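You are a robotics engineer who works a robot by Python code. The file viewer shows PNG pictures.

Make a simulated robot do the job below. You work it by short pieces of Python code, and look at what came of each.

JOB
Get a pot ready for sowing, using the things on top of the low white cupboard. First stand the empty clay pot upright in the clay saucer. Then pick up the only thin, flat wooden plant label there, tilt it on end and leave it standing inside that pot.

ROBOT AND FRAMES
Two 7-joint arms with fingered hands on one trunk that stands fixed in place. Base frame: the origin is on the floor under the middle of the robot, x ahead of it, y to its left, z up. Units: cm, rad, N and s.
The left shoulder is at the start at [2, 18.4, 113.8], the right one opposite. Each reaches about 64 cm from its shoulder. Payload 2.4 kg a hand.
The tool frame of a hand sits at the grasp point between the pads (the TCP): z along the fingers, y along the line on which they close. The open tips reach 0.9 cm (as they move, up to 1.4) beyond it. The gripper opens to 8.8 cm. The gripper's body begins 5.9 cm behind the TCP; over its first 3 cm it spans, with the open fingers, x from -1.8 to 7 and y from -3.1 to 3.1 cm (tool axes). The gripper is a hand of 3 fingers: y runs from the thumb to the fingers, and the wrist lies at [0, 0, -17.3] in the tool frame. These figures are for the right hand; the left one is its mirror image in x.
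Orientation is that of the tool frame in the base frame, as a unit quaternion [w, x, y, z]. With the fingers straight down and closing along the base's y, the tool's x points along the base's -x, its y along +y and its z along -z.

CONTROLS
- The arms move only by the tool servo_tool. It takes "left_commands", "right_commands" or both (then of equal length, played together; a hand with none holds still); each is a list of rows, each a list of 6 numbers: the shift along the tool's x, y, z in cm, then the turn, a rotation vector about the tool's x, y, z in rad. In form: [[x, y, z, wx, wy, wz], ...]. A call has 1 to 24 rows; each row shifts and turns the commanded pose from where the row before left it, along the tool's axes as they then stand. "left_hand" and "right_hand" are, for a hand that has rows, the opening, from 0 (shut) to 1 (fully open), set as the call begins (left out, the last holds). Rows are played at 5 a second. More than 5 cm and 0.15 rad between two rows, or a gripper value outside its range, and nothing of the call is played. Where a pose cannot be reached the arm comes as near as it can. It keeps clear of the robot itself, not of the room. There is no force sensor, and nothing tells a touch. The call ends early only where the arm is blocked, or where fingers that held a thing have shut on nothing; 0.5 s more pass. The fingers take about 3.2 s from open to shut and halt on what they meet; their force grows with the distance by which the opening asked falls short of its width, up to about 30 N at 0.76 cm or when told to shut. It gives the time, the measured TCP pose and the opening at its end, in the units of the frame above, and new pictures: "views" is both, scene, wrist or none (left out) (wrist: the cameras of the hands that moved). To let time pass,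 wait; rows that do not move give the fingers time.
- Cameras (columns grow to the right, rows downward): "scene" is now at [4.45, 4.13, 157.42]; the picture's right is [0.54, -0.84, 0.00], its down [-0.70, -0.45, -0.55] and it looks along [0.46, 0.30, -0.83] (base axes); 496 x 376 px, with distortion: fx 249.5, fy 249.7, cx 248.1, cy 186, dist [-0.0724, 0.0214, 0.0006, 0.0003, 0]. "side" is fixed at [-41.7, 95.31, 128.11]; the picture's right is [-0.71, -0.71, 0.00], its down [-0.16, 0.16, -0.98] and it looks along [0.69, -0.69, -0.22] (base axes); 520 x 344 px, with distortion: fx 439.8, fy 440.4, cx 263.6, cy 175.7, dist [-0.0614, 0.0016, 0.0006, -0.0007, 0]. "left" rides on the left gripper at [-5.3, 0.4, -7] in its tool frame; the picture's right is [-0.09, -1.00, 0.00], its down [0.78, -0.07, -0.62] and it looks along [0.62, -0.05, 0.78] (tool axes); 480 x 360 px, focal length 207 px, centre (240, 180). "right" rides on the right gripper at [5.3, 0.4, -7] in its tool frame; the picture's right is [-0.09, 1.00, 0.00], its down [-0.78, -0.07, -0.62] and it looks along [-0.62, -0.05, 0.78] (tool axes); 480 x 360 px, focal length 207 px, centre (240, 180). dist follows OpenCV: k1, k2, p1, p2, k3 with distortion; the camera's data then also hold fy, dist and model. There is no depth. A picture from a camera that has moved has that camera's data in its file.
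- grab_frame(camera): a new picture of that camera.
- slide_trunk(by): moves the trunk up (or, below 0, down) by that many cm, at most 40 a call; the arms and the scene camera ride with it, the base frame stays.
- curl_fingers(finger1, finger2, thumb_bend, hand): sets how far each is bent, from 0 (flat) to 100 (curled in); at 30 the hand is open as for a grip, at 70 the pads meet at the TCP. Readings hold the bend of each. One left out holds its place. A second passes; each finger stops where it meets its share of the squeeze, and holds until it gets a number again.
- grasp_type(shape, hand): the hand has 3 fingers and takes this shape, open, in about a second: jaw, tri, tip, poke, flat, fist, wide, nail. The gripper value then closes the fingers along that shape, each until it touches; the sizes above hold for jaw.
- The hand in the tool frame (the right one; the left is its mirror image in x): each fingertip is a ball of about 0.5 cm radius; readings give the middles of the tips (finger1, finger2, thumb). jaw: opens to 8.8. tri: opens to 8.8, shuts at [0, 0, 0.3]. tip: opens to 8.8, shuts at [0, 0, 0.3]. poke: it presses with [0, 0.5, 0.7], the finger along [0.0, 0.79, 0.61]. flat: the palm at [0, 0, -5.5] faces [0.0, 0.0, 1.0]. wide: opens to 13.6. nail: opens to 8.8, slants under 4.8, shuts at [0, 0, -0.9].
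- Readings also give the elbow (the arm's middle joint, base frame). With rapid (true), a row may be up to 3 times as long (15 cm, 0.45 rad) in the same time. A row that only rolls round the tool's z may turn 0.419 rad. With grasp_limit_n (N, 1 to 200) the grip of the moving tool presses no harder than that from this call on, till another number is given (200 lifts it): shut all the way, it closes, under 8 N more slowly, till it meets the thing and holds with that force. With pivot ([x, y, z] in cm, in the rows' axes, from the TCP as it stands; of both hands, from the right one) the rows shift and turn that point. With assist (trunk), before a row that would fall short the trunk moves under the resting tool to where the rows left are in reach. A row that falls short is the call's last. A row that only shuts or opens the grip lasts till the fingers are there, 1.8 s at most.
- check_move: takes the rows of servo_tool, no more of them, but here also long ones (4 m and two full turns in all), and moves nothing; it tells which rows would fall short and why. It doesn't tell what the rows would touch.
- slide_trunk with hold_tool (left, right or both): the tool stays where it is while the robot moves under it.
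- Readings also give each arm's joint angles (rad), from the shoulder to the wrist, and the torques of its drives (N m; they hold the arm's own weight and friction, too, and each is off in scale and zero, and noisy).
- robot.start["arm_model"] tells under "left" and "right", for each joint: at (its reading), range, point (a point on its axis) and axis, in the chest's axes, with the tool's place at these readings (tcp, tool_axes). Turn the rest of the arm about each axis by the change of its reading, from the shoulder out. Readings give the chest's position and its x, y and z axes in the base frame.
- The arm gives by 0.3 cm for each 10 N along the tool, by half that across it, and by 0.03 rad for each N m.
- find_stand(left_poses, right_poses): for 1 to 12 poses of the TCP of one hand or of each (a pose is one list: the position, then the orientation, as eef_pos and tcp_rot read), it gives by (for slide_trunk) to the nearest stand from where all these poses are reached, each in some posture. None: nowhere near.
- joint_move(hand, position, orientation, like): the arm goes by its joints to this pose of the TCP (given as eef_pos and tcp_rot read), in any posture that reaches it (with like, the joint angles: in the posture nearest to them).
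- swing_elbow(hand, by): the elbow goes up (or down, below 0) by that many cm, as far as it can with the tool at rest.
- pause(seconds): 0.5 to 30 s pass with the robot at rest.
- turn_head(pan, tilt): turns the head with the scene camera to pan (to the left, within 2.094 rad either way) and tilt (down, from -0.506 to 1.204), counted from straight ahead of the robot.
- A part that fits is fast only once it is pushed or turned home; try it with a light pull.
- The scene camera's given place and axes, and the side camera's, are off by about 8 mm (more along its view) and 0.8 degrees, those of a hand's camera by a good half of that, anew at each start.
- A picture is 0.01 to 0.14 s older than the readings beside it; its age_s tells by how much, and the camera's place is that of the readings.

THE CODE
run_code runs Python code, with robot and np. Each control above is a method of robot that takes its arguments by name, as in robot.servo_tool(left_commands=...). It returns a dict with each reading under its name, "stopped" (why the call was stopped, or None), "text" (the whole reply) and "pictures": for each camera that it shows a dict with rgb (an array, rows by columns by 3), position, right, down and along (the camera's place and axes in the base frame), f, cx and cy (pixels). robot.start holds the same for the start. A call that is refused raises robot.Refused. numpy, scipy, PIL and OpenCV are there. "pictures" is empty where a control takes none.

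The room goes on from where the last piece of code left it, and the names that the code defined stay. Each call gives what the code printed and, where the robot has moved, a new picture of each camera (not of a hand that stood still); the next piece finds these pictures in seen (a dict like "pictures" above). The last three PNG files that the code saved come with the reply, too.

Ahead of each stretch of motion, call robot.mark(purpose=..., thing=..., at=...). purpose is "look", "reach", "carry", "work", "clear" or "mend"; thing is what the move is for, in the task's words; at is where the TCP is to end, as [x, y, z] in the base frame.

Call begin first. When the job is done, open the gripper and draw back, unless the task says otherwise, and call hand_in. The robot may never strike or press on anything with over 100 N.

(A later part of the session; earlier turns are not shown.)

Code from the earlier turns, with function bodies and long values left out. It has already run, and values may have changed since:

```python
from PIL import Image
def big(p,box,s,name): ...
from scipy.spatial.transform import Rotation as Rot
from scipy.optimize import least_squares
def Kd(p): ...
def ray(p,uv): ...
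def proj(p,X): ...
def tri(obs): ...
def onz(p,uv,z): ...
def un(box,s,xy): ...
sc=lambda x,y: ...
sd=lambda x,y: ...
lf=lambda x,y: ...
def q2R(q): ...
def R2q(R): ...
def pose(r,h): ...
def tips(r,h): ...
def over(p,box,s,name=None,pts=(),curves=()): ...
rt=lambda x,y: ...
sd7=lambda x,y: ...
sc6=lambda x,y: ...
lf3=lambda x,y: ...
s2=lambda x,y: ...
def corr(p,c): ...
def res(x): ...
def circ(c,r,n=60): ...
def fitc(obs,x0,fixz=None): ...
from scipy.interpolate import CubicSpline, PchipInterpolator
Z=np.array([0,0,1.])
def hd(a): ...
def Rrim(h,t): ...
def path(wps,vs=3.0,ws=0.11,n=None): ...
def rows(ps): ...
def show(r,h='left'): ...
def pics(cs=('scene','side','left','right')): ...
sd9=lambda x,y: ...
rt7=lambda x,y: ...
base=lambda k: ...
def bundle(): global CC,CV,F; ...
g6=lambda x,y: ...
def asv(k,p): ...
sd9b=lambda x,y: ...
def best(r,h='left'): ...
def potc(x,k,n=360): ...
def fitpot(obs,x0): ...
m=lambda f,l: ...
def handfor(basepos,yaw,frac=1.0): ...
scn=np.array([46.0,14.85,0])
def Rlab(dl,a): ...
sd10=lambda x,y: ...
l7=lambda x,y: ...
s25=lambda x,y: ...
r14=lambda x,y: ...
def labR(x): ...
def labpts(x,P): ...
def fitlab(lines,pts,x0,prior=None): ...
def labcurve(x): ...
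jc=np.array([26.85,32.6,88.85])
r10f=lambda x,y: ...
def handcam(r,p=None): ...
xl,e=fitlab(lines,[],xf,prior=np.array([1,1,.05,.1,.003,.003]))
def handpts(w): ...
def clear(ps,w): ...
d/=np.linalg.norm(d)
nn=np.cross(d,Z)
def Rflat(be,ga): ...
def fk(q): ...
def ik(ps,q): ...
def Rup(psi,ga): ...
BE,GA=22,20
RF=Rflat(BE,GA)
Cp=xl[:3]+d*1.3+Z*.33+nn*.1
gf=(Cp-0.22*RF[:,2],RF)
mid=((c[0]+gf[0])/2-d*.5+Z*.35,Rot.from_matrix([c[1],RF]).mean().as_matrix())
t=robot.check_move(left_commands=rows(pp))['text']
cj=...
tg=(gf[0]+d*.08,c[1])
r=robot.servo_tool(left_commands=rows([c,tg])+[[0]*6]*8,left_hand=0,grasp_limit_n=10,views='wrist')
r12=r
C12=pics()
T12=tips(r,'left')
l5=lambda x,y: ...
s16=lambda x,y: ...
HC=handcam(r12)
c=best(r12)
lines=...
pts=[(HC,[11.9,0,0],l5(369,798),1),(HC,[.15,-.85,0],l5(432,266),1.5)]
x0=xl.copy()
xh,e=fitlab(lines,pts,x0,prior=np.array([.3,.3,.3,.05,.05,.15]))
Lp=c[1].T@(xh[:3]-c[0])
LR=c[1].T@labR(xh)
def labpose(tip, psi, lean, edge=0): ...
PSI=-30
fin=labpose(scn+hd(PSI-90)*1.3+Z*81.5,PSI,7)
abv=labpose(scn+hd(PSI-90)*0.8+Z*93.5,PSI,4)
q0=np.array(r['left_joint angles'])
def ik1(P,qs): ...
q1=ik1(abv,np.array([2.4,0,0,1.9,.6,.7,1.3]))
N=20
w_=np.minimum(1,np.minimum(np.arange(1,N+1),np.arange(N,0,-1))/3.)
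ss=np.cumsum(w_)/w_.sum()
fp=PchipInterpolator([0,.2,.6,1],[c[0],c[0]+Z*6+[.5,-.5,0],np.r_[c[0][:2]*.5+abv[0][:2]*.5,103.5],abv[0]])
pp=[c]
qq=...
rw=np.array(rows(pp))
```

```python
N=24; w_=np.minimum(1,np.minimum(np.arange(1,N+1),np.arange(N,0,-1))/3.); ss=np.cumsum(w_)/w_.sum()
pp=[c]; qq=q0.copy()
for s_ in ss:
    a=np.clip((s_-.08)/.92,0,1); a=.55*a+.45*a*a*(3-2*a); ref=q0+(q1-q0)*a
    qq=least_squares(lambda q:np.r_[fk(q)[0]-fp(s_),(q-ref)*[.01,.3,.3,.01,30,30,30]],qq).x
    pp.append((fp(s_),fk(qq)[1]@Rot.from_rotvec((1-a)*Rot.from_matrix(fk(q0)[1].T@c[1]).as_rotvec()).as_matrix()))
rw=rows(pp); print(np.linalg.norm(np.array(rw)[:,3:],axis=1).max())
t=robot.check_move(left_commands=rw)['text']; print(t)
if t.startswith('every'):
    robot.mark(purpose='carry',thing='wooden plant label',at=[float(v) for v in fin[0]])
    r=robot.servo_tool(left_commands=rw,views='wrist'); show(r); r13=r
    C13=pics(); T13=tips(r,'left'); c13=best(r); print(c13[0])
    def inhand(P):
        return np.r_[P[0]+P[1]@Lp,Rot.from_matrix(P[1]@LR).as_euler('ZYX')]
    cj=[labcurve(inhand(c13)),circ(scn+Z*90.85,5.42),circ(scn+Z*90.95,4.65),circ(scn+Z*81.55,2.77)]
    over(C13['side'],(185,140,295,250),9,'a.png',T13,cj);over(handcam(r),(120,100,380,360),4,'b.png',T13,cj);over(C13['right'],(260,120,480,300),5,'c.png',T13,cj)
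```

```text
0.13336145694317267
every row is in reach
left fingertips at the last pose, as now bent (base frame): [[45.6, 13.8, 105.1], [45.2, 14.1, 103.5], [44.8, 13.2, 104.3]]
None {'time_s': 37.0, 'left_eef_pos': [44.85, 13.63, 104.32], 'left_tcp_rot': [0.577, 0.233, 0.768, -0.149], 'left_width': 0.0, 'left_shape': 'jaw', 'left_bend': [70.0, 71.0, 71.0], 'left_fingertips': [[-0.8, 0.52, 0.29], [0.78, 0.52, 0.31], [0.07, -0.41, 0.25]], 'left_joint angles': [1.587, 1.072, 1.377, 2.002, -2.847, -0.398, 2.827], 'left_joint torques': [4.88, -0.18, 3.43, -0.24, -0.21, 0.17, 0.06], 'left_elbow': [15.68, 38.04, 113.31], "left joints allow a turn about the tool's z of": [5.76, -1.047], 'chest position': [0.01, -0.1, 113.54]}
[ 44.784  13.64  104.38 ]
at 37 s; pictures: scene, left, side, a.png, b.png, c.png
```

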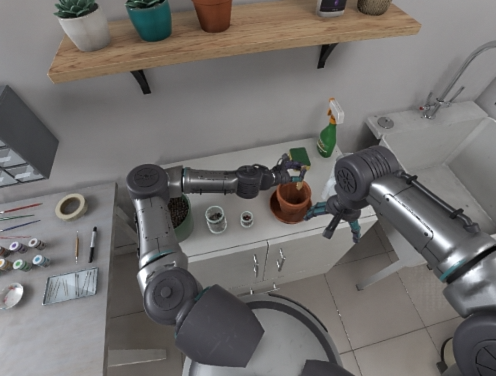

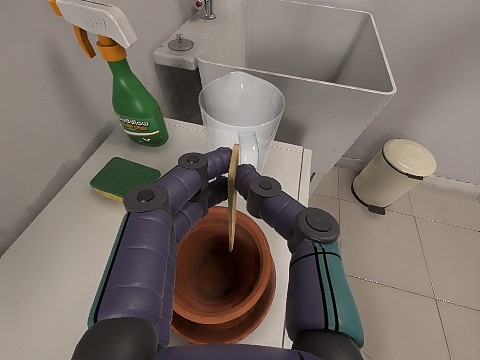

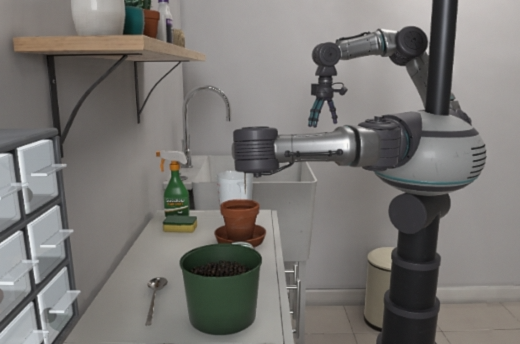

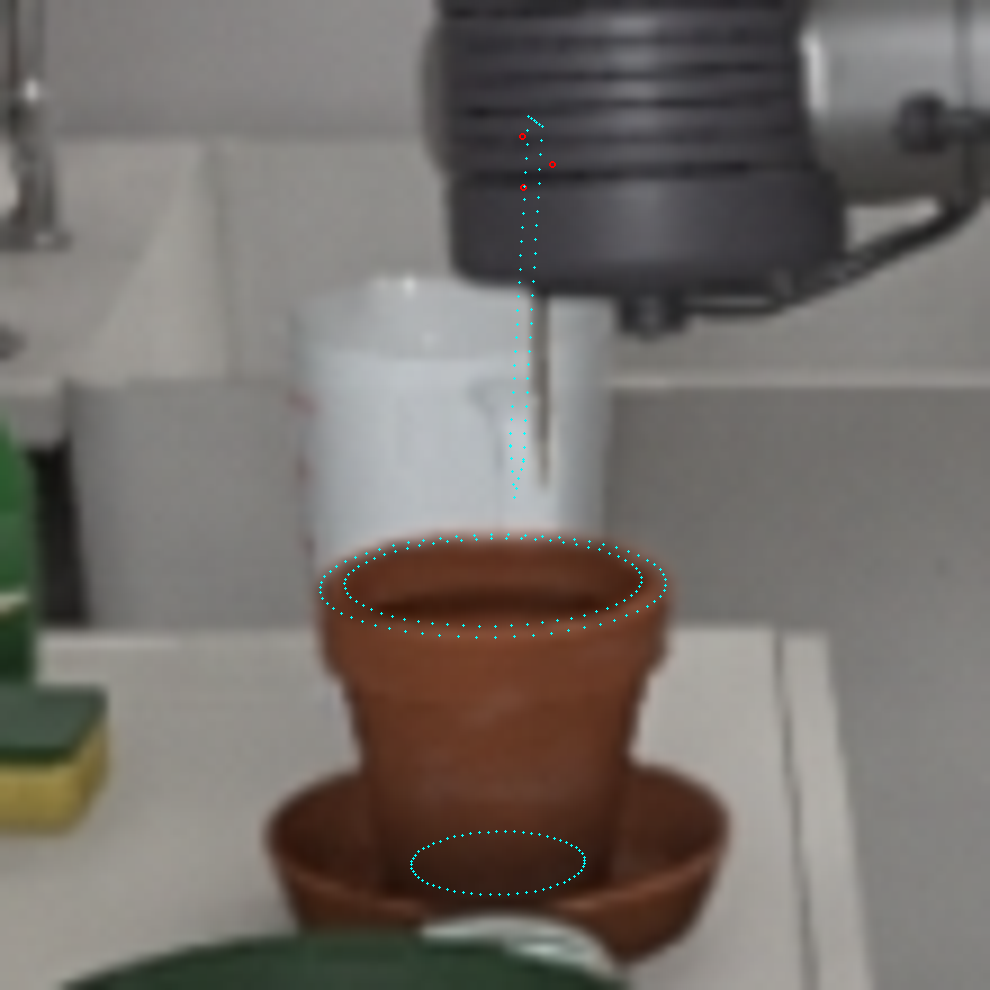

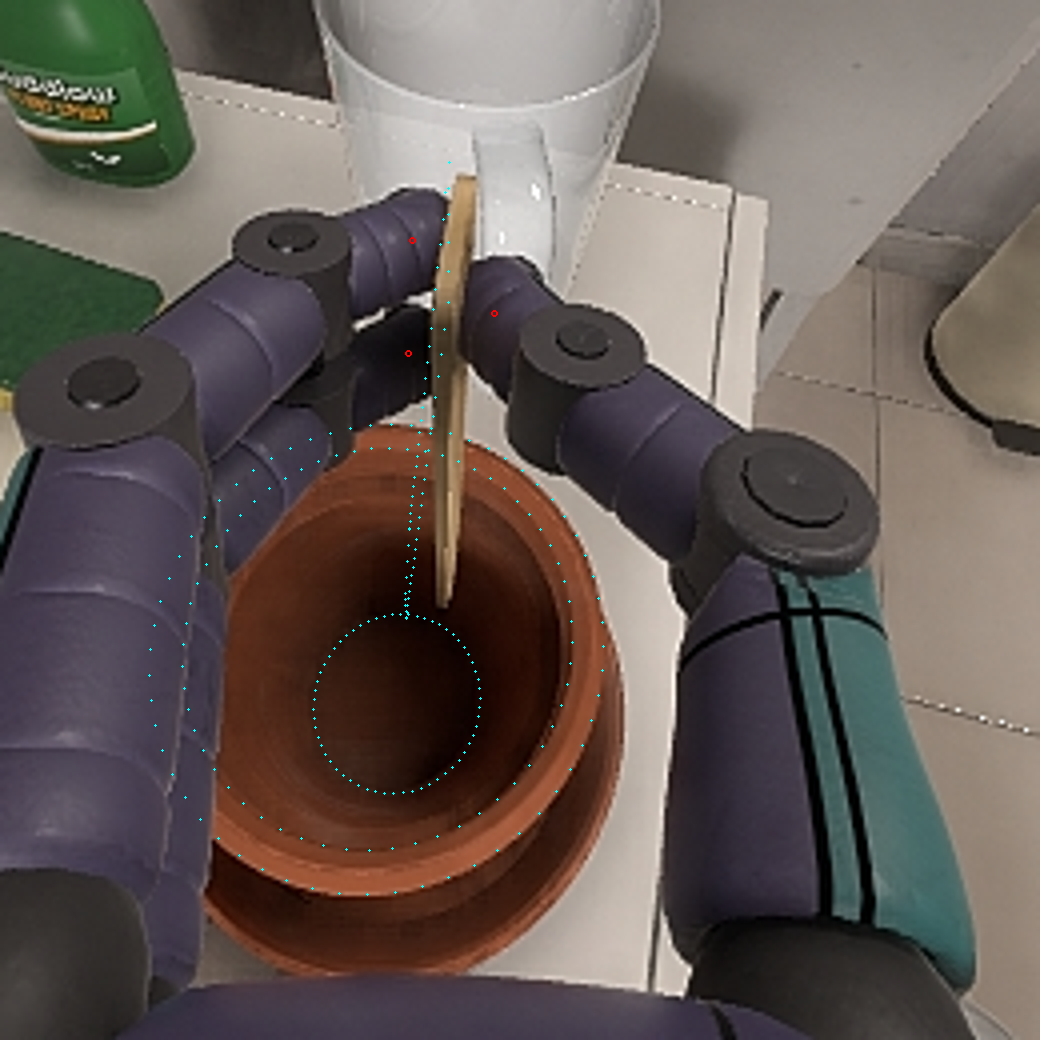

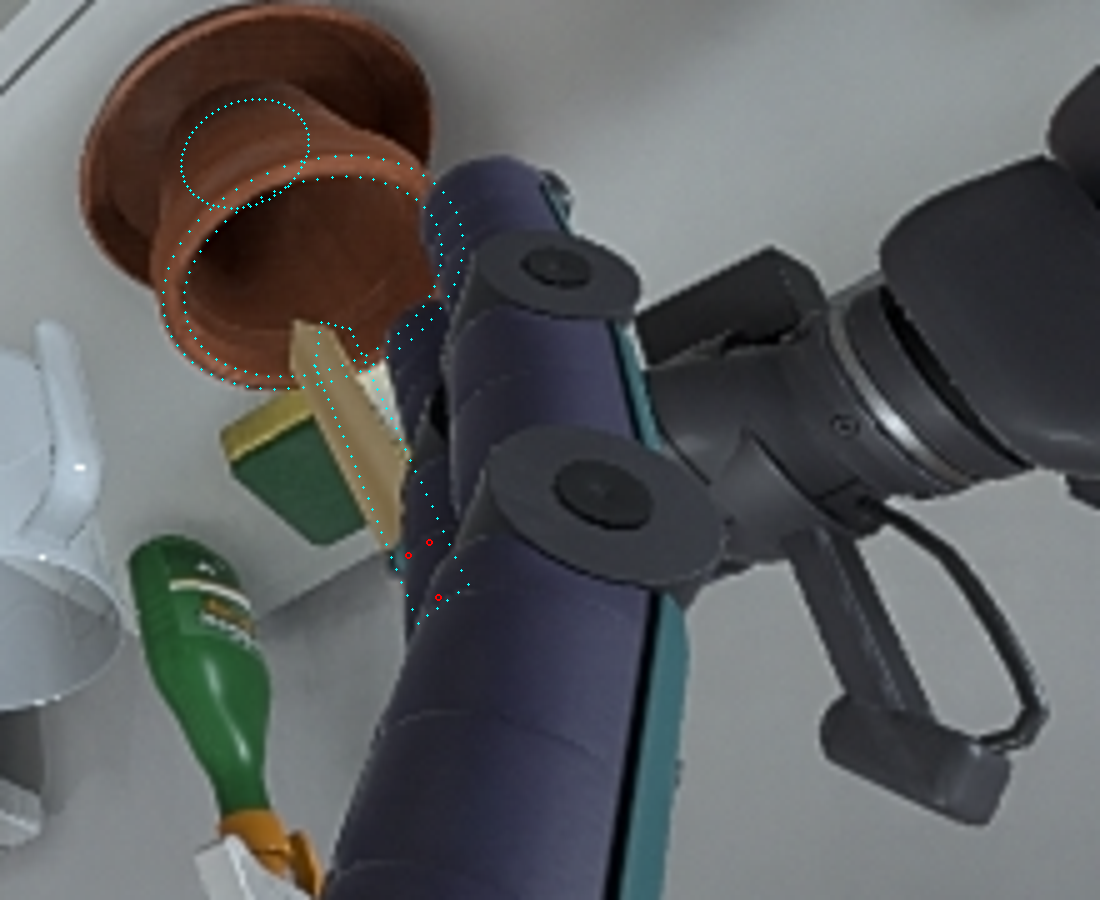

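```python
l4=lambda x,y:un((120,100),4,(x,y)); s9=lambda x,y:un((185,140),9,(x,y)); r5f=lambda x,y:un((260,120),5,(x,y))
HC=handcam(r13); c=c13
tip,e=tri([(HC,l4(442,607)),(C13['side'],s9(545,492)),(C13['right'],r5f(296,320))]); print(tip,e,np.linalg.norm(tip-c[0]-c[1]@Lp))
print('pot',fitc([(HC,m(l4,[(370,895),(250,862),(500,852),(580,755),(602,640),(560,520),(400,425)]))],[46,14.85,90.85,5.42],fixz=90.85))
im=r13['pictures']['left']['rgb'].astype(float)
for i in range(5): im+=robot.grab_frame(camera='left')['pictures']['left']['rgb']
im/=6*255
Image.fromarray((np.clip(im*2.2,0,1)**.6*255).astype('uint8')).crop((180,235,260,315)).resize((960,960),Image.BICUBIC).save('a.png')
over(C13['scene'],(255,140,335,230),11,'b.png',[tip])
for P,nm in ((c,'now'),(fin,'fin')):
    for ez in (122,118,114,110,106,102):
        o=least_squares(lambda q:np.r_[fk(q)[0]-P[0],20*Rot.from_matrix(fk(q)[1].T@P[1]).as_rotvec(),fk(q)[2][3][2]-ez],np.array(r['left_joint angles'])); print(nm,o.x,fk(o.x)[2][3],round(o.cost,3))
```

```text
[45.05  13.537 93.75 ] [array([ 1.6, -3.1]), array([-0.2,  0. ]), array([ 1.2, -1.2])] 11.749167026580789
pot (array([45.95 , 14.87 , 90.85 ,  5.385]), np.float64(0.5107907288091421))
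now [ 2.188  0.821  0.557  2.006 -3.663 -0.464  3.985] [ 17.426  34.934 122.   ] 0.0
now [ 1.964  0.98   0.886  2.006 -3.314 -0.385  3.464] [ 16.516  37.114 118.   ] 0.0
now [ 1.637  1.069  1.304  2.006 -2.922 -0.389  2.918] [ 15.765  38.127 114.   ] 0.0
now [ 1.251  1.075  1.776  2.006 -2.625 -0.462  2.47 ] [ 15.142  38.19  110.   ] 0.0
now [ 0.914  0.998  2.201  2.006 -2.448 -0.578  2.137] [ 14.645  37.327 106.   ] 0.0
now [ 0.678  0.852  2.536  2.006 -2.359 -0.725  1.872] [ 14.293  35.396 102.   ] 0.0
fin [ 1.976  0.081 -0.035  1.864 -3.78  -1.142  4.684] [ 24.959  20.408 120.762] 1.866
fin [ 1.871  0.369  0.22   1.802 -3.891 -1.006  4.42 ] [ 24.283  26.481 118.   ] 0.0
fin [ 1.691  0.709  0.641  1.802 -3.936 -0.723  4.044] [ 21.319  32.75  114.   ] 0.0
fin [ 1.424  0.876  1.051  1.802 -3.861 -0.536  3.711] [ 18.716  35.289 110.   ] 0.0
fin [ 1.08   0.939  1.516  1.802 -3.644 -0.397  3.278] [ 16.278  36.132 106.   ] 0.0
fin [ 0.729  0.9    1.983  1.802 -3.217 -0.328  2.645] [ 13.97   35.624 102.   ] 0.0
at 37 s; pictures: a.png, b.png
```

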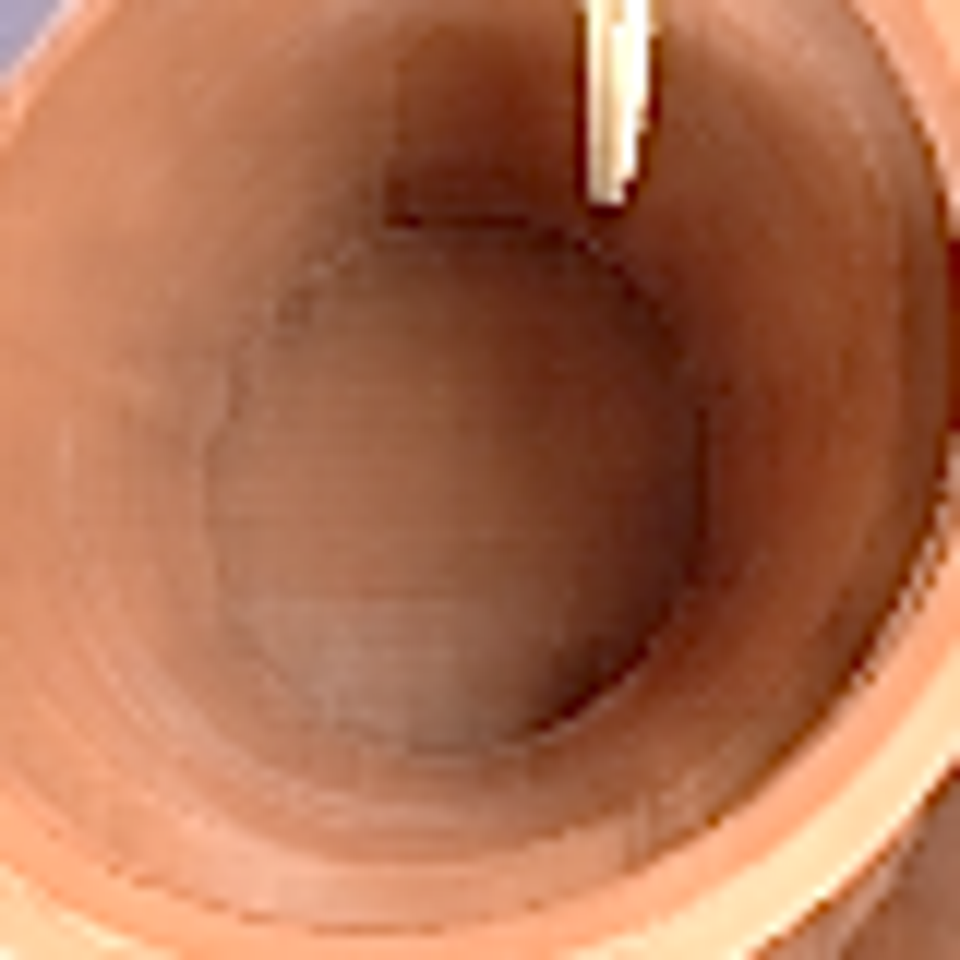

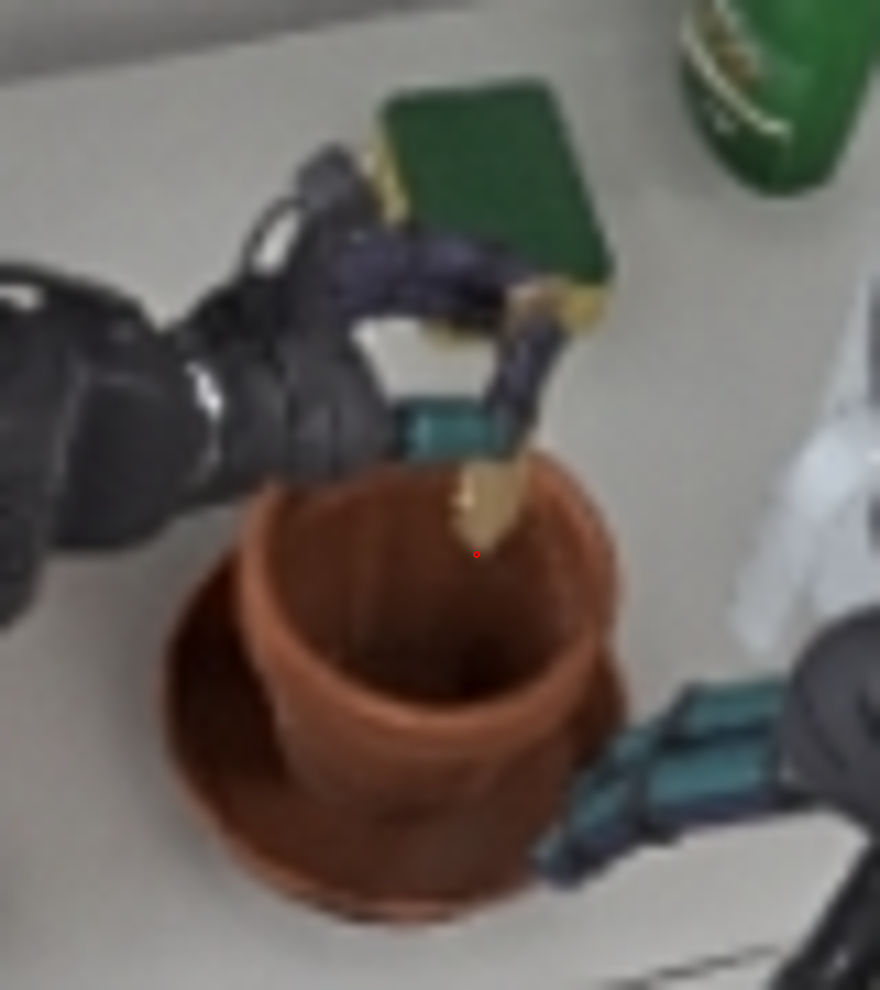

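```python
scn=np.array([45.96,14.86,0])
a12=lambda x,y:un((180,235),12,(x,y))
flo=m(a12,[(205,490),(235,380),(310,275),(470,222),(600,255),(690,380),(708,480),(660,635),(560,725),(450,757),(300,705)])
for zz in (81.0,81.3,81.6,81.9): print(zz,fitc([(HC,flo)],[46,14.8,zz,2.8],fixz=zz))
tipb=np.array([45.03,13.56,93.68]); tipT=c[1].T@(tipb-c[0]); Lp=np.array([-1.15,-0.03,0.0]); ax=tipT-Lp; print(tipT,np.linalg.norm(ax)); LL=np.linalg.norm(ax); ax/=LL
zz=np.array([0,1.,.12]); zz-=ax*(zz@ax); zz/=np.linalg.norm(zz); LR=np.stack([ax,np.cross(zz,ax),zz],1); print(LR)
Lp=tipT-ax*11.9
q0=np.array(r['left_joint angles'])
for psi in (-30,-20,-10,0,10):
  for edge in (0,5):
    P=labpose(scn+hd(psi-90)*1.3+Z*81.5,psi,7,edge); qq=q0.copy()
    for ez in np.arange(100,120,1.):
        o=least_squares(lambda q:np.r_[fk(q)[0]-P[0],20*Rot.from_matrix(fk(q)[1].T@P[1]).as_rotvec(),fk(q)[2][3][2]-ez],qq); qq=o.x
        if qq[4]<-2.86 or qq[6]>3.0: break
    print(psi,edge,qq,fk(qq)[2][3],fk(qq)[2][5])
```

```text
81.0 (array([46.241, 14.943, 81.   ,  2.834]), np.float64(0.16549194594438732))
81.3 (array([46.185, 14.956, 81.3  ,  2.806]), np.float64(0.16549202789503736))
81.6 (array([46.129, 14.969, 82.324,  2.778]), np.float64(0.16549198798123455))
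81.9 (array([46.072, 14.982, 81.9  ,  2.75 ]), np.float64(0.16549202965406))
[10.164 -0.366  3.336] 11.800010137188558
[[ 0.959  0.284 -0.005]
 [-0.028  0.114  0.993]
 [ 0.283 -0.952  0.118]]
-30 0 [ 0.62   0.83   2.077  1.86  -3.388 -0.551  2.685] [ 13.424  34.474 100.   ] [28.809 18.77  96.735]
-30 5 [ 0.66   0.788  2.104  1.842 -3.148 -0.621  2.457] [ 14.406  33.732 100.   ] [29.985 17.991 98.136]
-20 0 [ 0.706  0.766  1.948  1.874 -3.49  -0.831  2.841] [ 15.04   33.198 100.   ] [28.391 15.732 96.737]
-20 5 [ 0.731  0.725  1.996  1.848 -3.303 -0.862  2.669] [ 15.84   32.455 100.   ] [29.685 15.169 98.138]
-10 0 [ 0.789  0.674  1.841  1.844 -3.515 -1.091  2.933] [ 16.895  31.336 100.   ] [28.506 12.667 96.737]
-10 5 [ 0.799  0.64   1.909  1.814 -3.366 -1.093  2.797] [ 17.45   30.669 100.   ] [29.879 12.338 98.139]
0 0 [ 0.854  0.564  1.772  1.771 -3.507 -1.316  2.998] [ 18.653  28.985 100.   ] [29.152  9.67  96.738]
0 5 [ 0.855  0.537  1.854  1.739 -3.389 -1.298  2.885] [ 18.977  28.459 100.   ] [30.561  9.583 98.139]
10 0 [ 0.899  0.443  1.743  1.657 -3.486 -1.498  3.049] [ 20.09   26.295 100.   ] [30.309  6.83  96.738]
10 5 [ 0.893  0.425  1.832  1.627 -3.396 -1.467  2.95 ] [ 20.243  25.935 100.   ] [31.712  6.989 98.14 ]
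at 37 s; pictures: none, as the robot has not moved
```

```python
def ike(P,ez,qs):
    return least_squares(lambda q:np.r_[fk(q)[0]-P[0],20*Rot.from_matrix(fk(q)[1].T@P[1]).as_rotvec(),fk(q)[2][3][2]-ez],qs).x
print('label now',c[1]@LR[:,0],np.degrees(np.arctan2(*(c[1]@LR[:,2])[[1,0]]))-90)
for psi in (-40,-45,-50,-55,-60,-70):
    for tz in (93.5,91,88,81.6):
        P=labpose(scn+hd(psi-90)*1.3+Z*tz,psi,3 if tz>85 else 7,2)
        qq=ike(P,113,np.array([1.6,1.0,1.3,1.9,-2.2,.4,2.3])); print(psi,tz,qq,fk(qq)[2][3])
```

```text
label now [ 0.     0.013 -1.   ] -38.601342381591415
-40 93.5 [ 1.541  1.07   1.429  1.996 -2.758 -0.402  2.673] [ 15.775  38.105 113.   ]
-40 91 [ 1.566  1.044  1.291  1.97  -3.055 -0.372  2.961] [ 16.225  37.784 113.   ]
-40 88 [ 1.593  0.993  1.128  1.924 -3.437 -0.383  3.348] [ 17.088  37.122 113.   ]
-40 81.6 [ 1.632  0.774  0.749  1.803 -0.787  0.647  0.748] [ 20.455  33.824 113.   ]
-45 93.5 [ 1.539  1.087  1.434  1.947 -2.537 -0.272  2.424] [ 15.427  38.343 113.   ]
-45 91 [ 1.565  1.062  1.296  1.921 -2.972 -0.225  2.847] [ 15.879  38.032 113.   ]
-45 88 [ 1.593  1.012  1.132  1.875 -3.595 -0.242  3.47 ] [ 16.746  37.392 113.   ]
-45 81.6 [ 1.634  0.801  0.748  1.761 -0.993  0.56   0.902] [ 20.041  34.305 113.   ]
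-50 93.5 [ 1.538  1.095  1.438  1.889 -2.005 -0.177  1.866] [ 15.264  38.452 113.   ]
-50 91 [ 1.565  1.07   1.3    1.863 -2.578 -0.086  2.425] [ 15.716  38.146 113.   ]
-50 88 [ 1.593  1.02   1.135  1.817 -7.246  0.12   7.091] [ 16.585  37.515 113.   ]
-50 81.6 [ 1.635  0.817  0.746  1.709 -1.255  0.499  1.121] [ 19.78   34.595 113.   ]
-55 93.5 [ 1.537  1.094  1.441  1.822 -1.158 -0.184  0.994] [ 15.289  38.435 113.   ]
-55 91 [ 1.564  1.069  1.303  1.796 -6.908 -0.093  6.729] [ 15.739  38.13  113.   ]
-55 88 [ 1.592  1.019  1.138  1.75  -2.301  0.12   2.118] [ 16.606  37.499 113.   ]
-55 81.6 [ 1.636  0.822  0.741  1.647 -1.558  0.479  1.391] [ 19.692  34.69  113.   ]
-60 93.5 [ 1.537  1.084  1.443  1.747 -3.819  0.284  3.631] [ 15.501  38.293 113.   ]
-60 91 [ 1.564  1.059  1.305  1.721 -3.421  0.233  3.219] [ 15.948  37.984 113.   ]
-60 88 [ 1.592  1.008  1.138  1.674 -2.796  0.242  2.589] [ 16.812  37.34  113.   ]
-60 81.6 [ 1.637  0.815  0.73   1.575 -1.851  0.508  1.658] [ 19.791  34.583 113.   ]
-70 93.5 [ 1.54   1.036  1.442  1.571 -3.508  0.551  3.273] [ 16.445  37.621 113.   ]
-70 91 [ 1.565  1.01   1.302  1.544 -3.294  0.524  3.047] [ 16.888  37.281 113.   ]
-70 88 [ 1.592  0.957  1.127  1.496 -2.994  0.528  2.748] [ 17.75  36.57 113.  ]
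-70 81.6 [ 1.639  0.761  0.68   1.4   -2.232  0.686  2.018] [ 20.575  33.679 113.   ]
at 37 s; pictures: none, as the robot has not moved
```

```python
PSI=-59
w=[c,labpose(scn+hd(-135)*1.35+Z*90.5,-52.7,2,1.5),labpose(scn+hd(PSI-90)*1.3+Z*87.2,PSI,4,2)]
fin=labpose(scn+hd(PSI-90)*1.3-hd(PSI)*.3+Z*81.65,PSI,7,2)
pp=path(w,n=8)
t=robot.check_move(left_commands=rows(pp+path([pp[-1],fin],n=6)[1:]))['text']; print(t)
if t.startswith('every'):
    robot.mark(purpose='carry',thing='wooden plant label',at=[float(v) for v in fin[0]])
    r=robot.servo_tool(left_commands=rows(pp),views='wrist'); show(r); r14=r
    C14=pics(); T14=tips(r,'left'); c14=best(r); print(c14[0],w[-1][0])
    cj=[labcurve(inhand(c14)),circ(scn+Z*90.85,5.42),circ(scn+Z*90.95,4.65),circ(scn+Z*81.55,2.77)]
    over(C14['side'],(185,140,295,250),9,'a.png',T14,cj);over(handcam(r),(120,100,380,360),4,'b.png',T14,cj);over(C14['right'],(260,120,480,300),5,'c.png',T14,cj)
```

```text
every row is in reach
left fingertips at the last pose, as now bent (base frame): [[44.4, 13.6, 93.0], [44.2, 14.1, 91.5], [43.5, 13.3, 92.1]]
None {'time_s': 38.9, 'left_eef_pos': [44.42, 13.76, 97.78], 'left_tcp_rot': [0.547, 0.382, 0.711, -0.223], 'left_width': 0.0, 'left_shape': 'jaw', 'left_bend': [70.0, 71.0, 71.0], 'left_fingertips': [[-0.8, 0.52, 0.29], [0.84, 0.4, 0.31], [0.07, -0.41, 0.25]], 'left_joint angles': [1.581, 0.997, 1.114, 1.682, -2.55, 0.22, 2.327], 'left_joint torques': [5.68, -0.67, 3.13, -0.23, -0.08, 0.26, 0.09], 'left_elbow': [16.98, 36.95, 112.96], "left joints allow a turn about the tool's z of": [5.585, -1.222], 'chest position': [-0.04, -0.01, 113.91]}
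[44.466 13.734 97.825] [44.248 13.781 97.879]
at 39 s; pictures: scene, left, side, a.png, b.png, c.png
```

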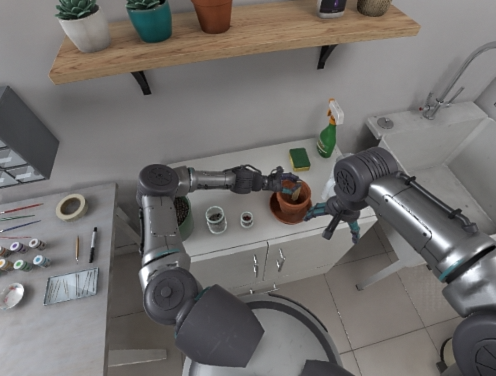

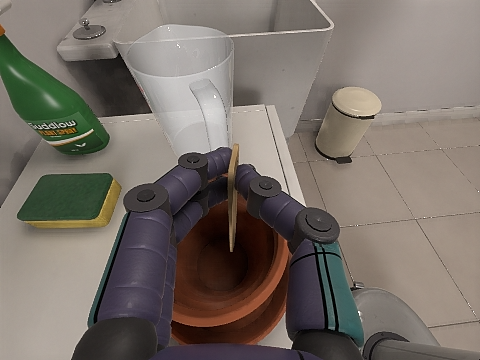

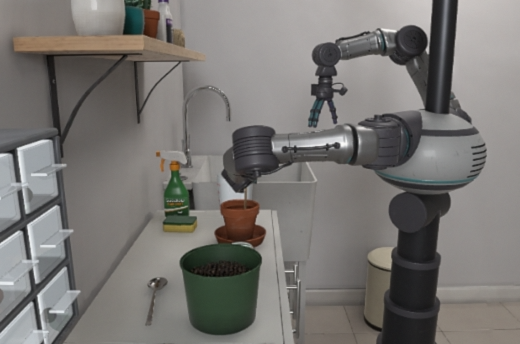

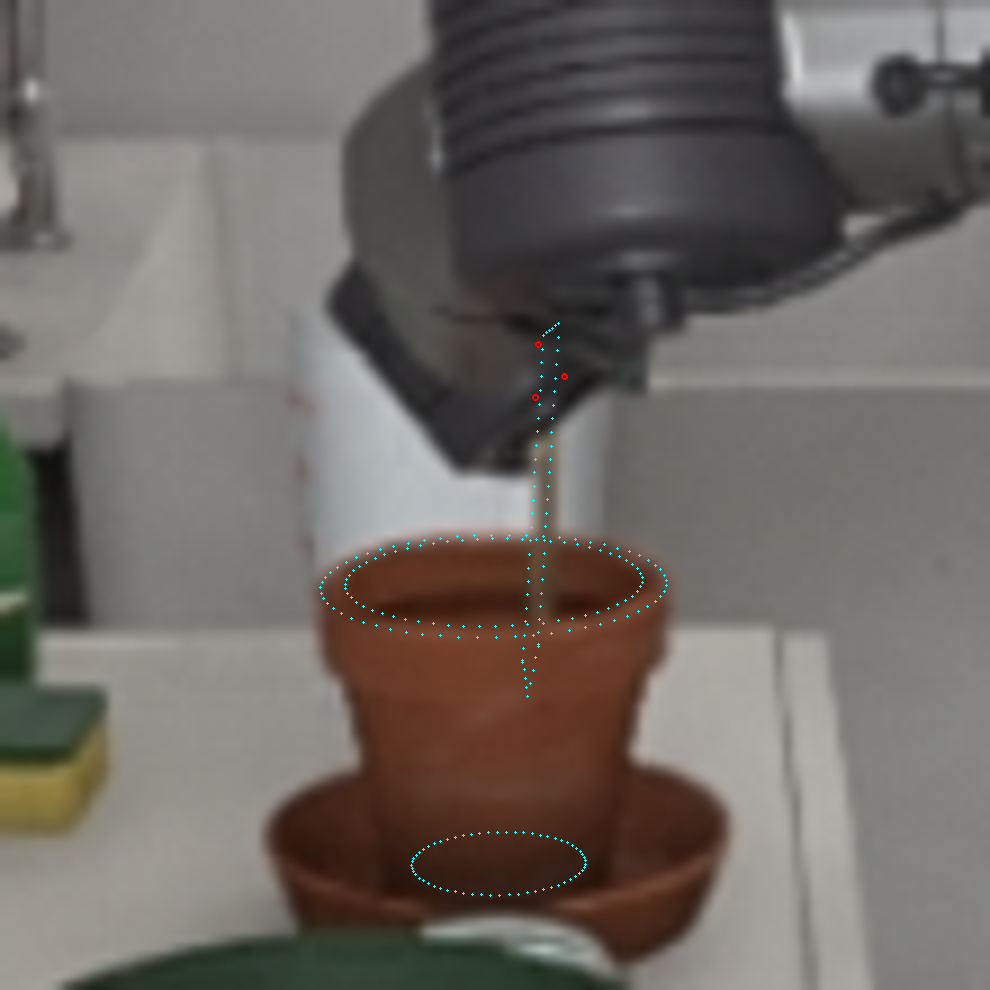

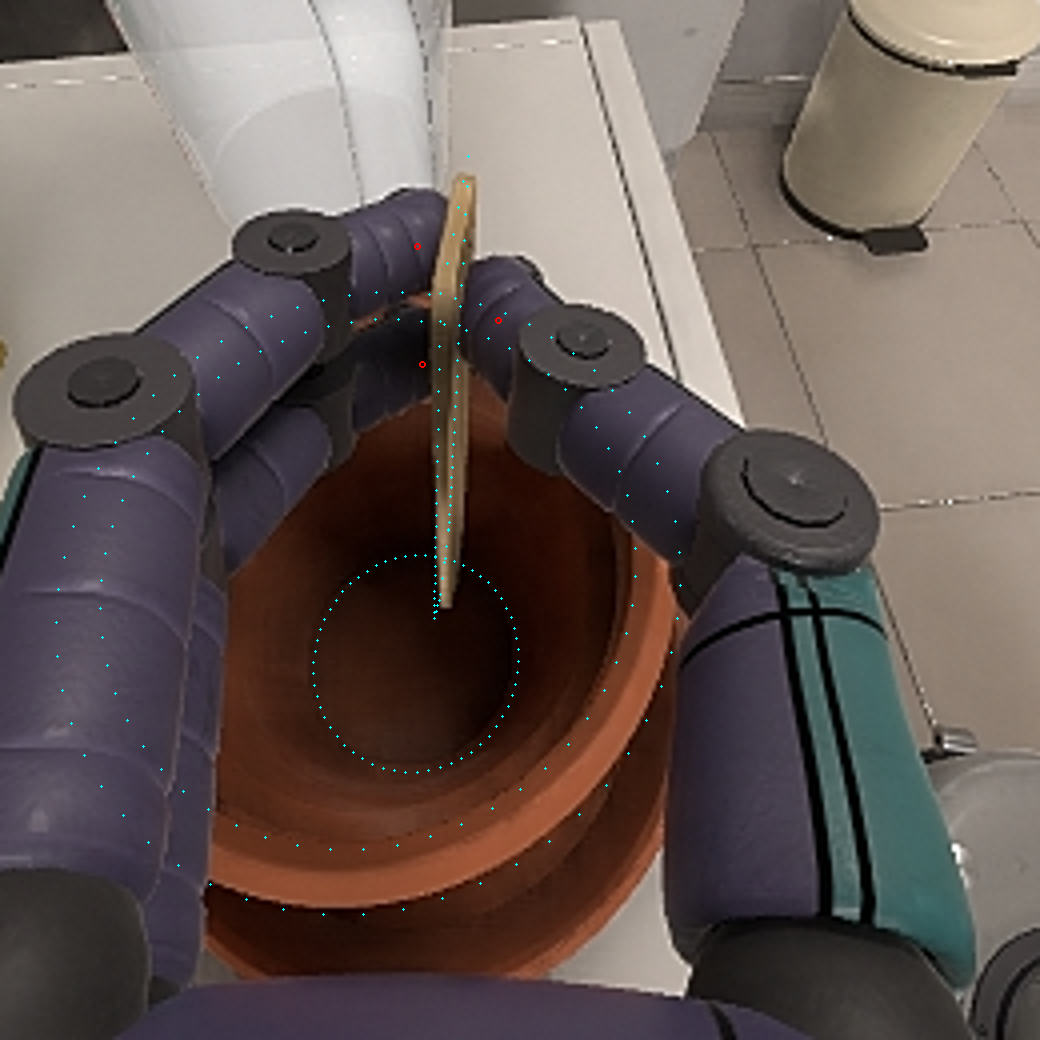

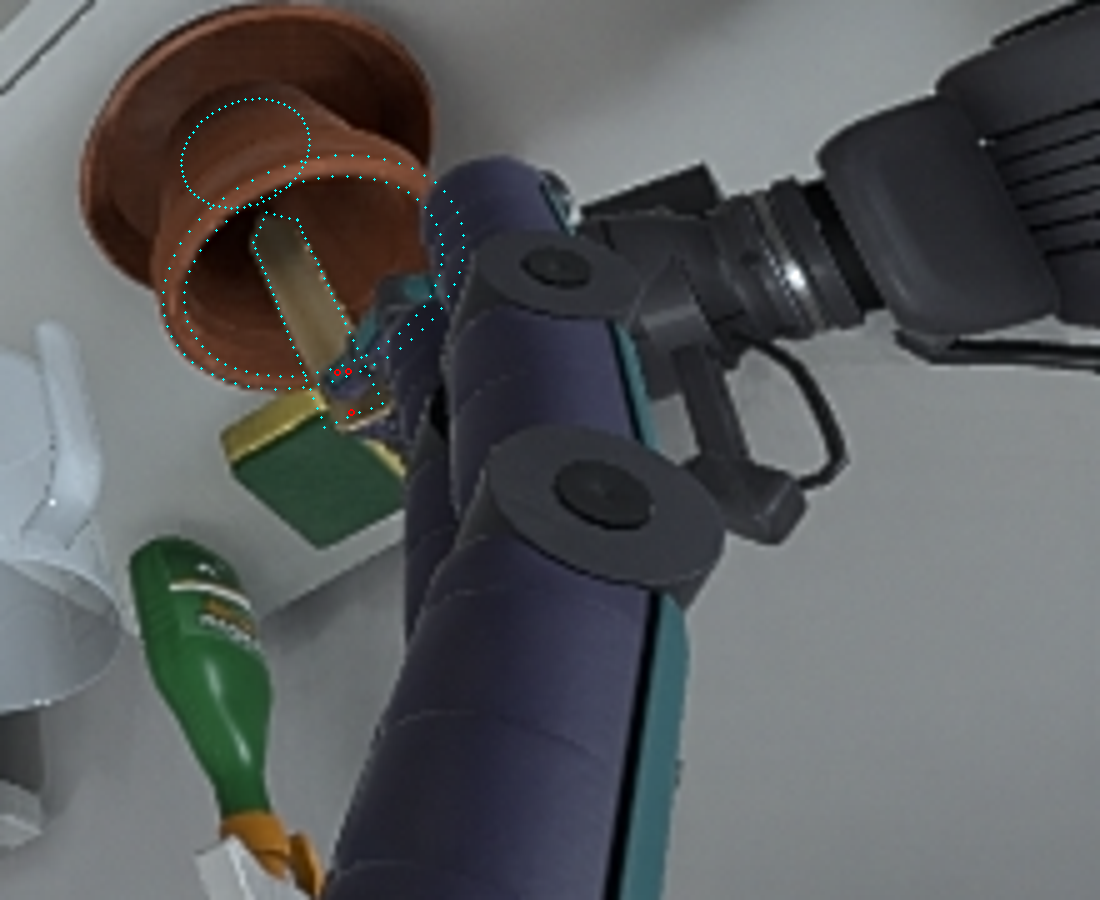

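```python
tipT=np.array([10.14,-0.52,3.42]); Lp=np.array([-1.15,-0.03,0.0]); ax=tipT-Lp; ax/=np.linalg.norm(ax)
zz=np.array([0,1.,.1]); zz-=ax*(zz@ax); zz/=np.linalg.norm(zz); LR=np.stack([ax,np.cross(zz,ax),zz],1); Lp=tipT-ax*11.9
fin=labpose(scn+hd(PSI-90)*1.2-hd(PSI)*.2+Z*81.62,PSI,9,2)
def rimclear(P,w):
    h=np.vstack([handpts(w),[[3.2,0,-6.5,.6],[3.2,0,-9.5,.6]]]); X=h[:,:3]@P[1].T+P[0]; rr=np.linalg.norm(X[:,:2]-scn[:2],axis=1)
    return (np.hypot(rr-np.clip(rr,4.65,5.45),np.maximum(0,X[:,2]-90.95))-h[:,3]).min()
print(fin[0],rimclear(fin,0),rimclear(fin,2),rimclear((fin[0]+Z*.5,fin[1]),3.7))
pp=path([c14,fin],n=7)
robot.mark(purpose='carry',thing='wooden plant label',at=[float(v) for v in fin[0]])
r=robot.servo_tool(left_commands=rows(pp),views='wrist'); show(r); r15=r
C15=pics(); T15=tips(r,'left'); c15=best(r); print(c15[0],c15[0]+c15[1]@tipT)
cj=[labcurve(inhand(c15)),circ(scn+Z*90.85,5.42),circ(scn+Z*81.55,2.77)]
hc=handcam(r); hc['rgb']=((hc['rgb']/255.)**.6*255).astype('uint8')
over(C15['side'],(195,165,285,255),11,'a.png',T15,cj);over(hc,(140,110,340,310),5,'b.png',T15,cj);over(C15['right'],(260,110,390,220),8,'c.png',T15,cj)
```

```text
[43.446 13.544 92.209] 0.6268507041610437 0.37024848256806453 0.6541915810100454
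None {'time_s': 40.6, 'left_eef_pos': [43.31, 13.58, 92.17], 'left_tcp_rot': [0.557, 0.415, 0.693, -0.191], 'left_width': 0.0, 'left_shape': 'jaw', 'left_bend': [70.0, 71.0, 71.0], 'left_fingertips': [[-0.8, 0.52, 0.29], [0.84, 0.4, 0.31], [0.07, -0.41, 0.25]], 'left_joint angles': [1.307, 0.969, 1.255, 1.613, -2.377, 0.251, 1.911], 'left_joint torques': [5.52, 0.3, 3.24, 0.12, 0.02, 0.29, 0.02], 'left_elbow': [16.77, 36.45, 108.79], "left joints allow a turn about the tool's z of": [5.236, -1.396], 'chest position': [-0.05, -0.01, 113.92]}
[43.345 13.538 92.157] [44.687 14.425 81.564]
at 41 s; pictures: scene, left, side, a.png, b.png, c.png
```

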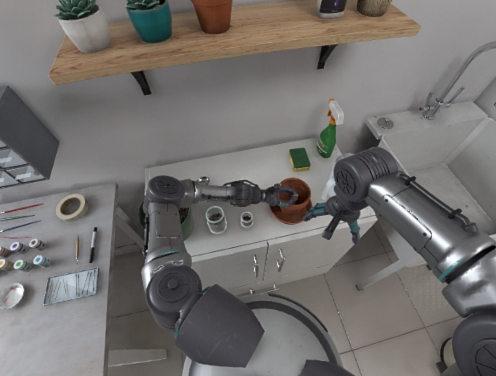

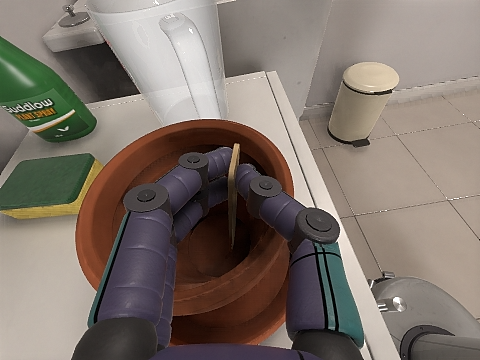

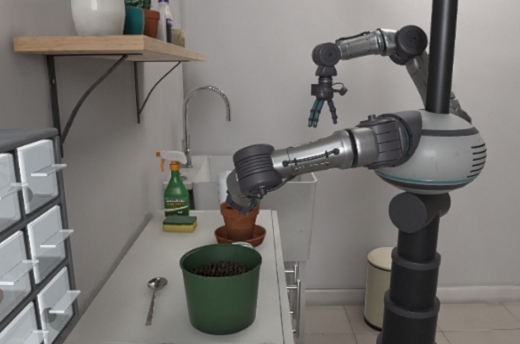

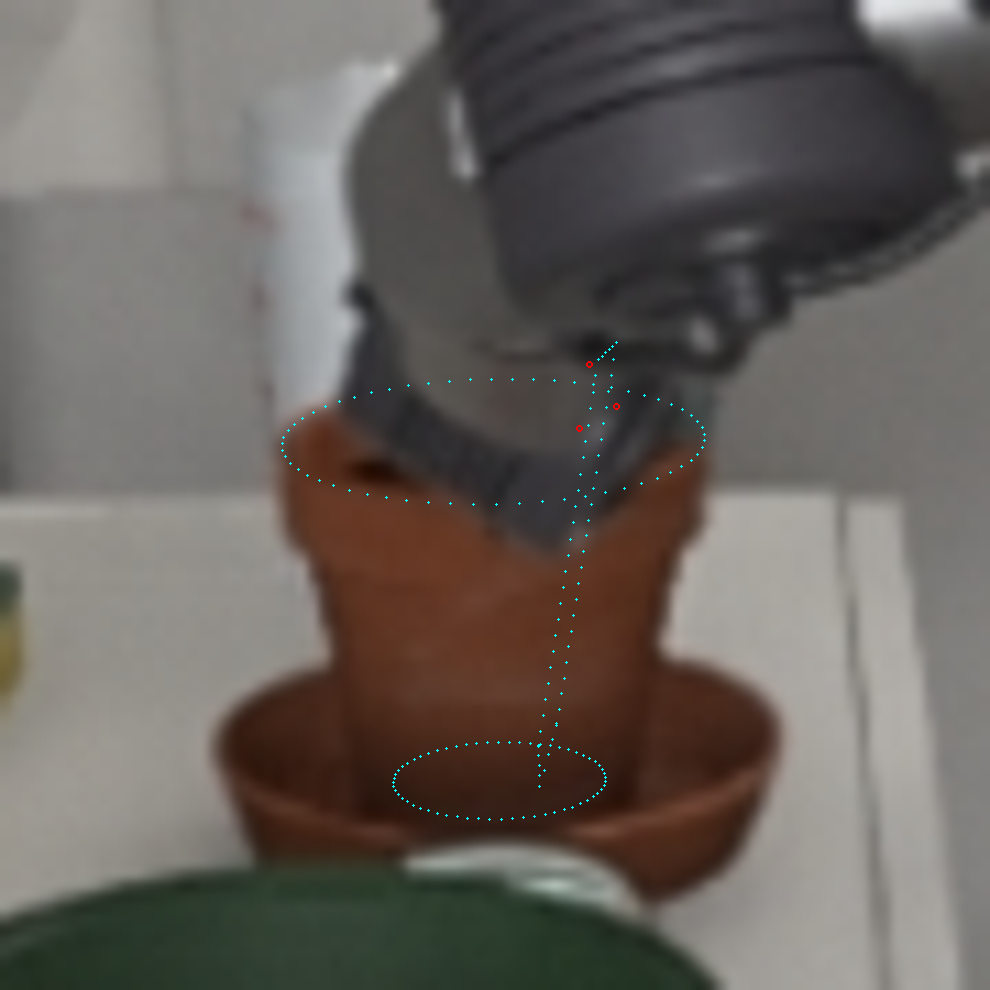

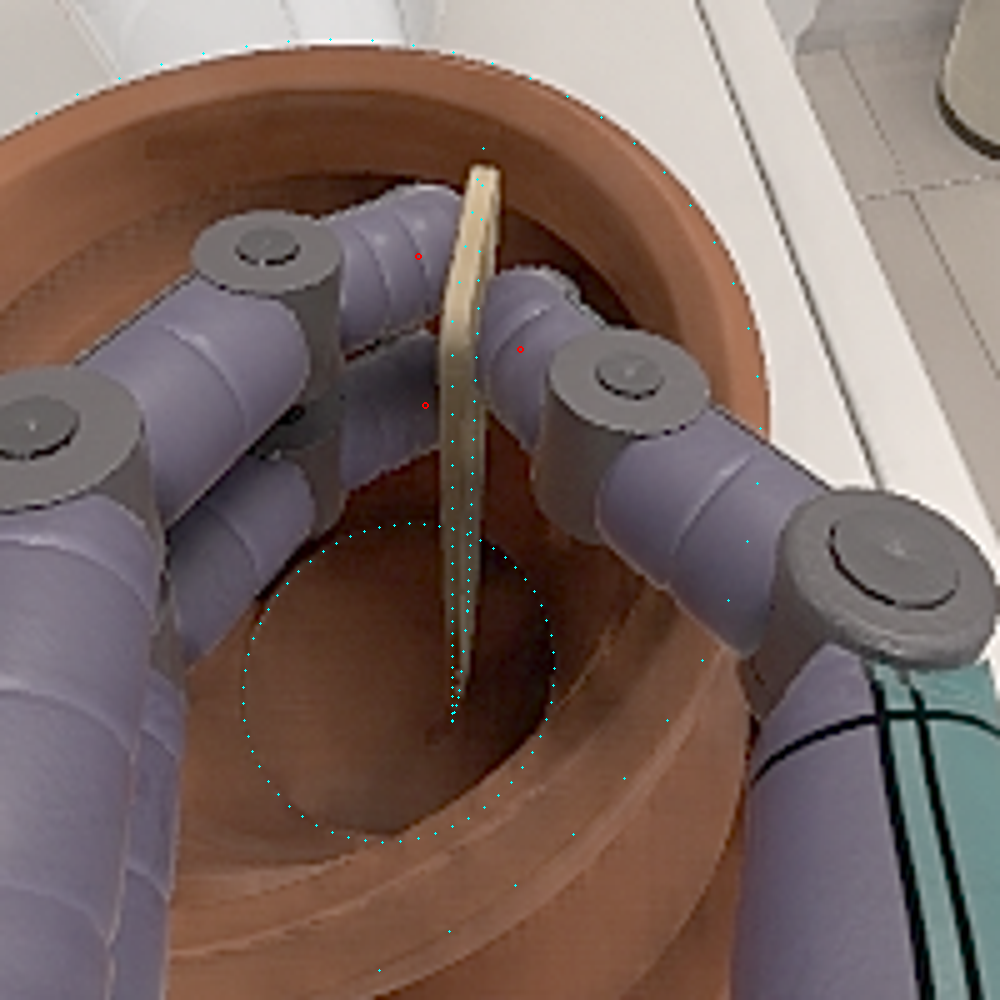

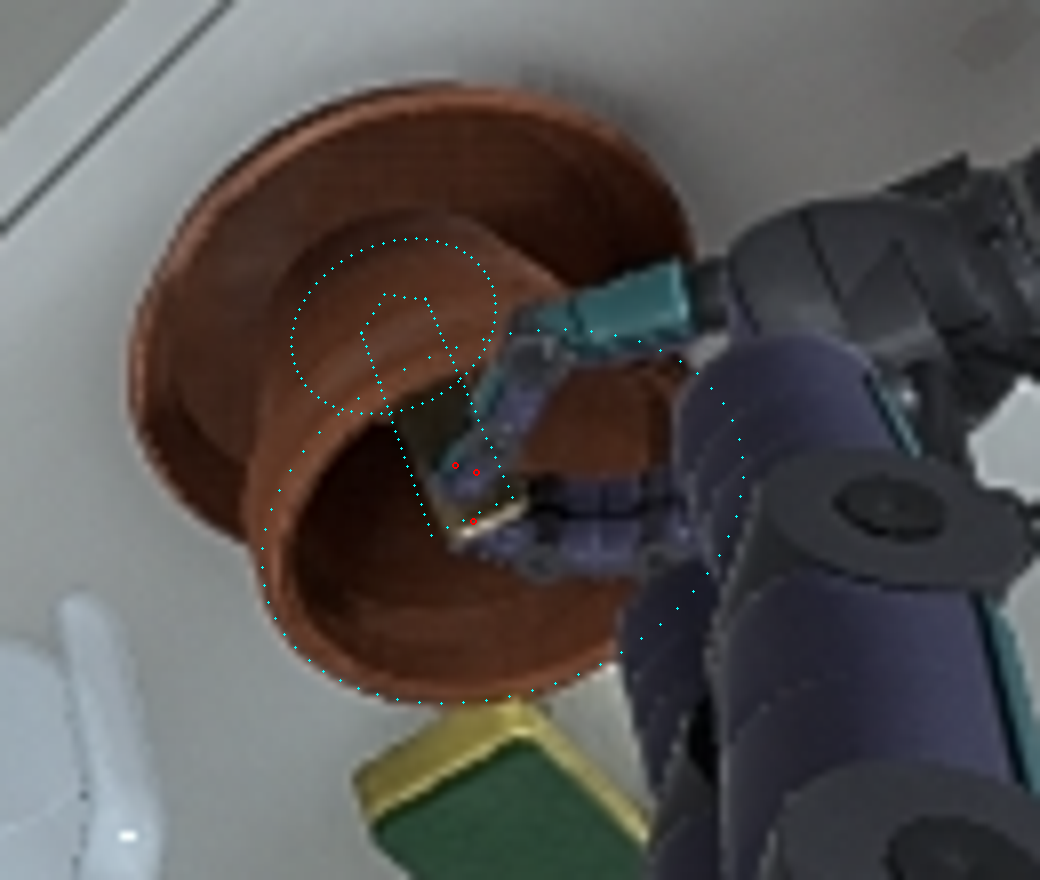

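```python
upv=c15[1].T@Z
robot.mark(purpose='clear',thing='wooden plant label',at=[float(v) for v in c15[0]+Z*.45])
rw=[[0]*6]*3+[[*map(float,upv*.15),0,0,0]]*3+[[0]*6]
r=robot.servo_tool(left_commands=rw,left_hand=0.5,views='wrist'); show(r); r16=r
C16=pics(); T16=tips(r,'left'); c16=best(r); print(c16[0])
hc=handcam(r); hc['rgb']=((C16['left']['rgb']/255.)**.6*255).astype('uint8')
over(hc,(140,110,340,310),5,'b.png',T16,cj[1:]);over(C16['right'],(260,110,390,220),8,'c.png',T16,cj[1:2]);over(C16['scene'],(255,160,335,240),11,'a.png')
```

```text
None {'time_s': 43.6, 'left_eef_pos': [43.36, 13.61, 92.76], 'left_tcp_rot': [0.557, 0.416, 0.693, -0.191], 'left_width': 4.36, 'left_shape': 'jaw', 'left_bend': [50.0, 50.0, 51.0], 'left_fingertips': [[-0.86, 2.71, 0.39], [0.76, 2.74, 0.46], [0.07, -2.88, 0.34]], 'left_joint angles': [1.328, 0.977, 1.244, 1.63, -2.375, 0.243, 1.92], 'left_joint torques': [5.78, 0.42, 3.0, 0.19, -0.02, 0.25, 0.06], 'left_elbow': [16.9, 37.02, 109.05], "left joints allow a turn about the tool's z of": [5.236, -1.396], 'chest position': [-0.05, -0.01, 113.92]}
[43.364 13.619 92.74 ]
at 44 s; pictures: scene, left, side, b.png, c.png, a.png
```

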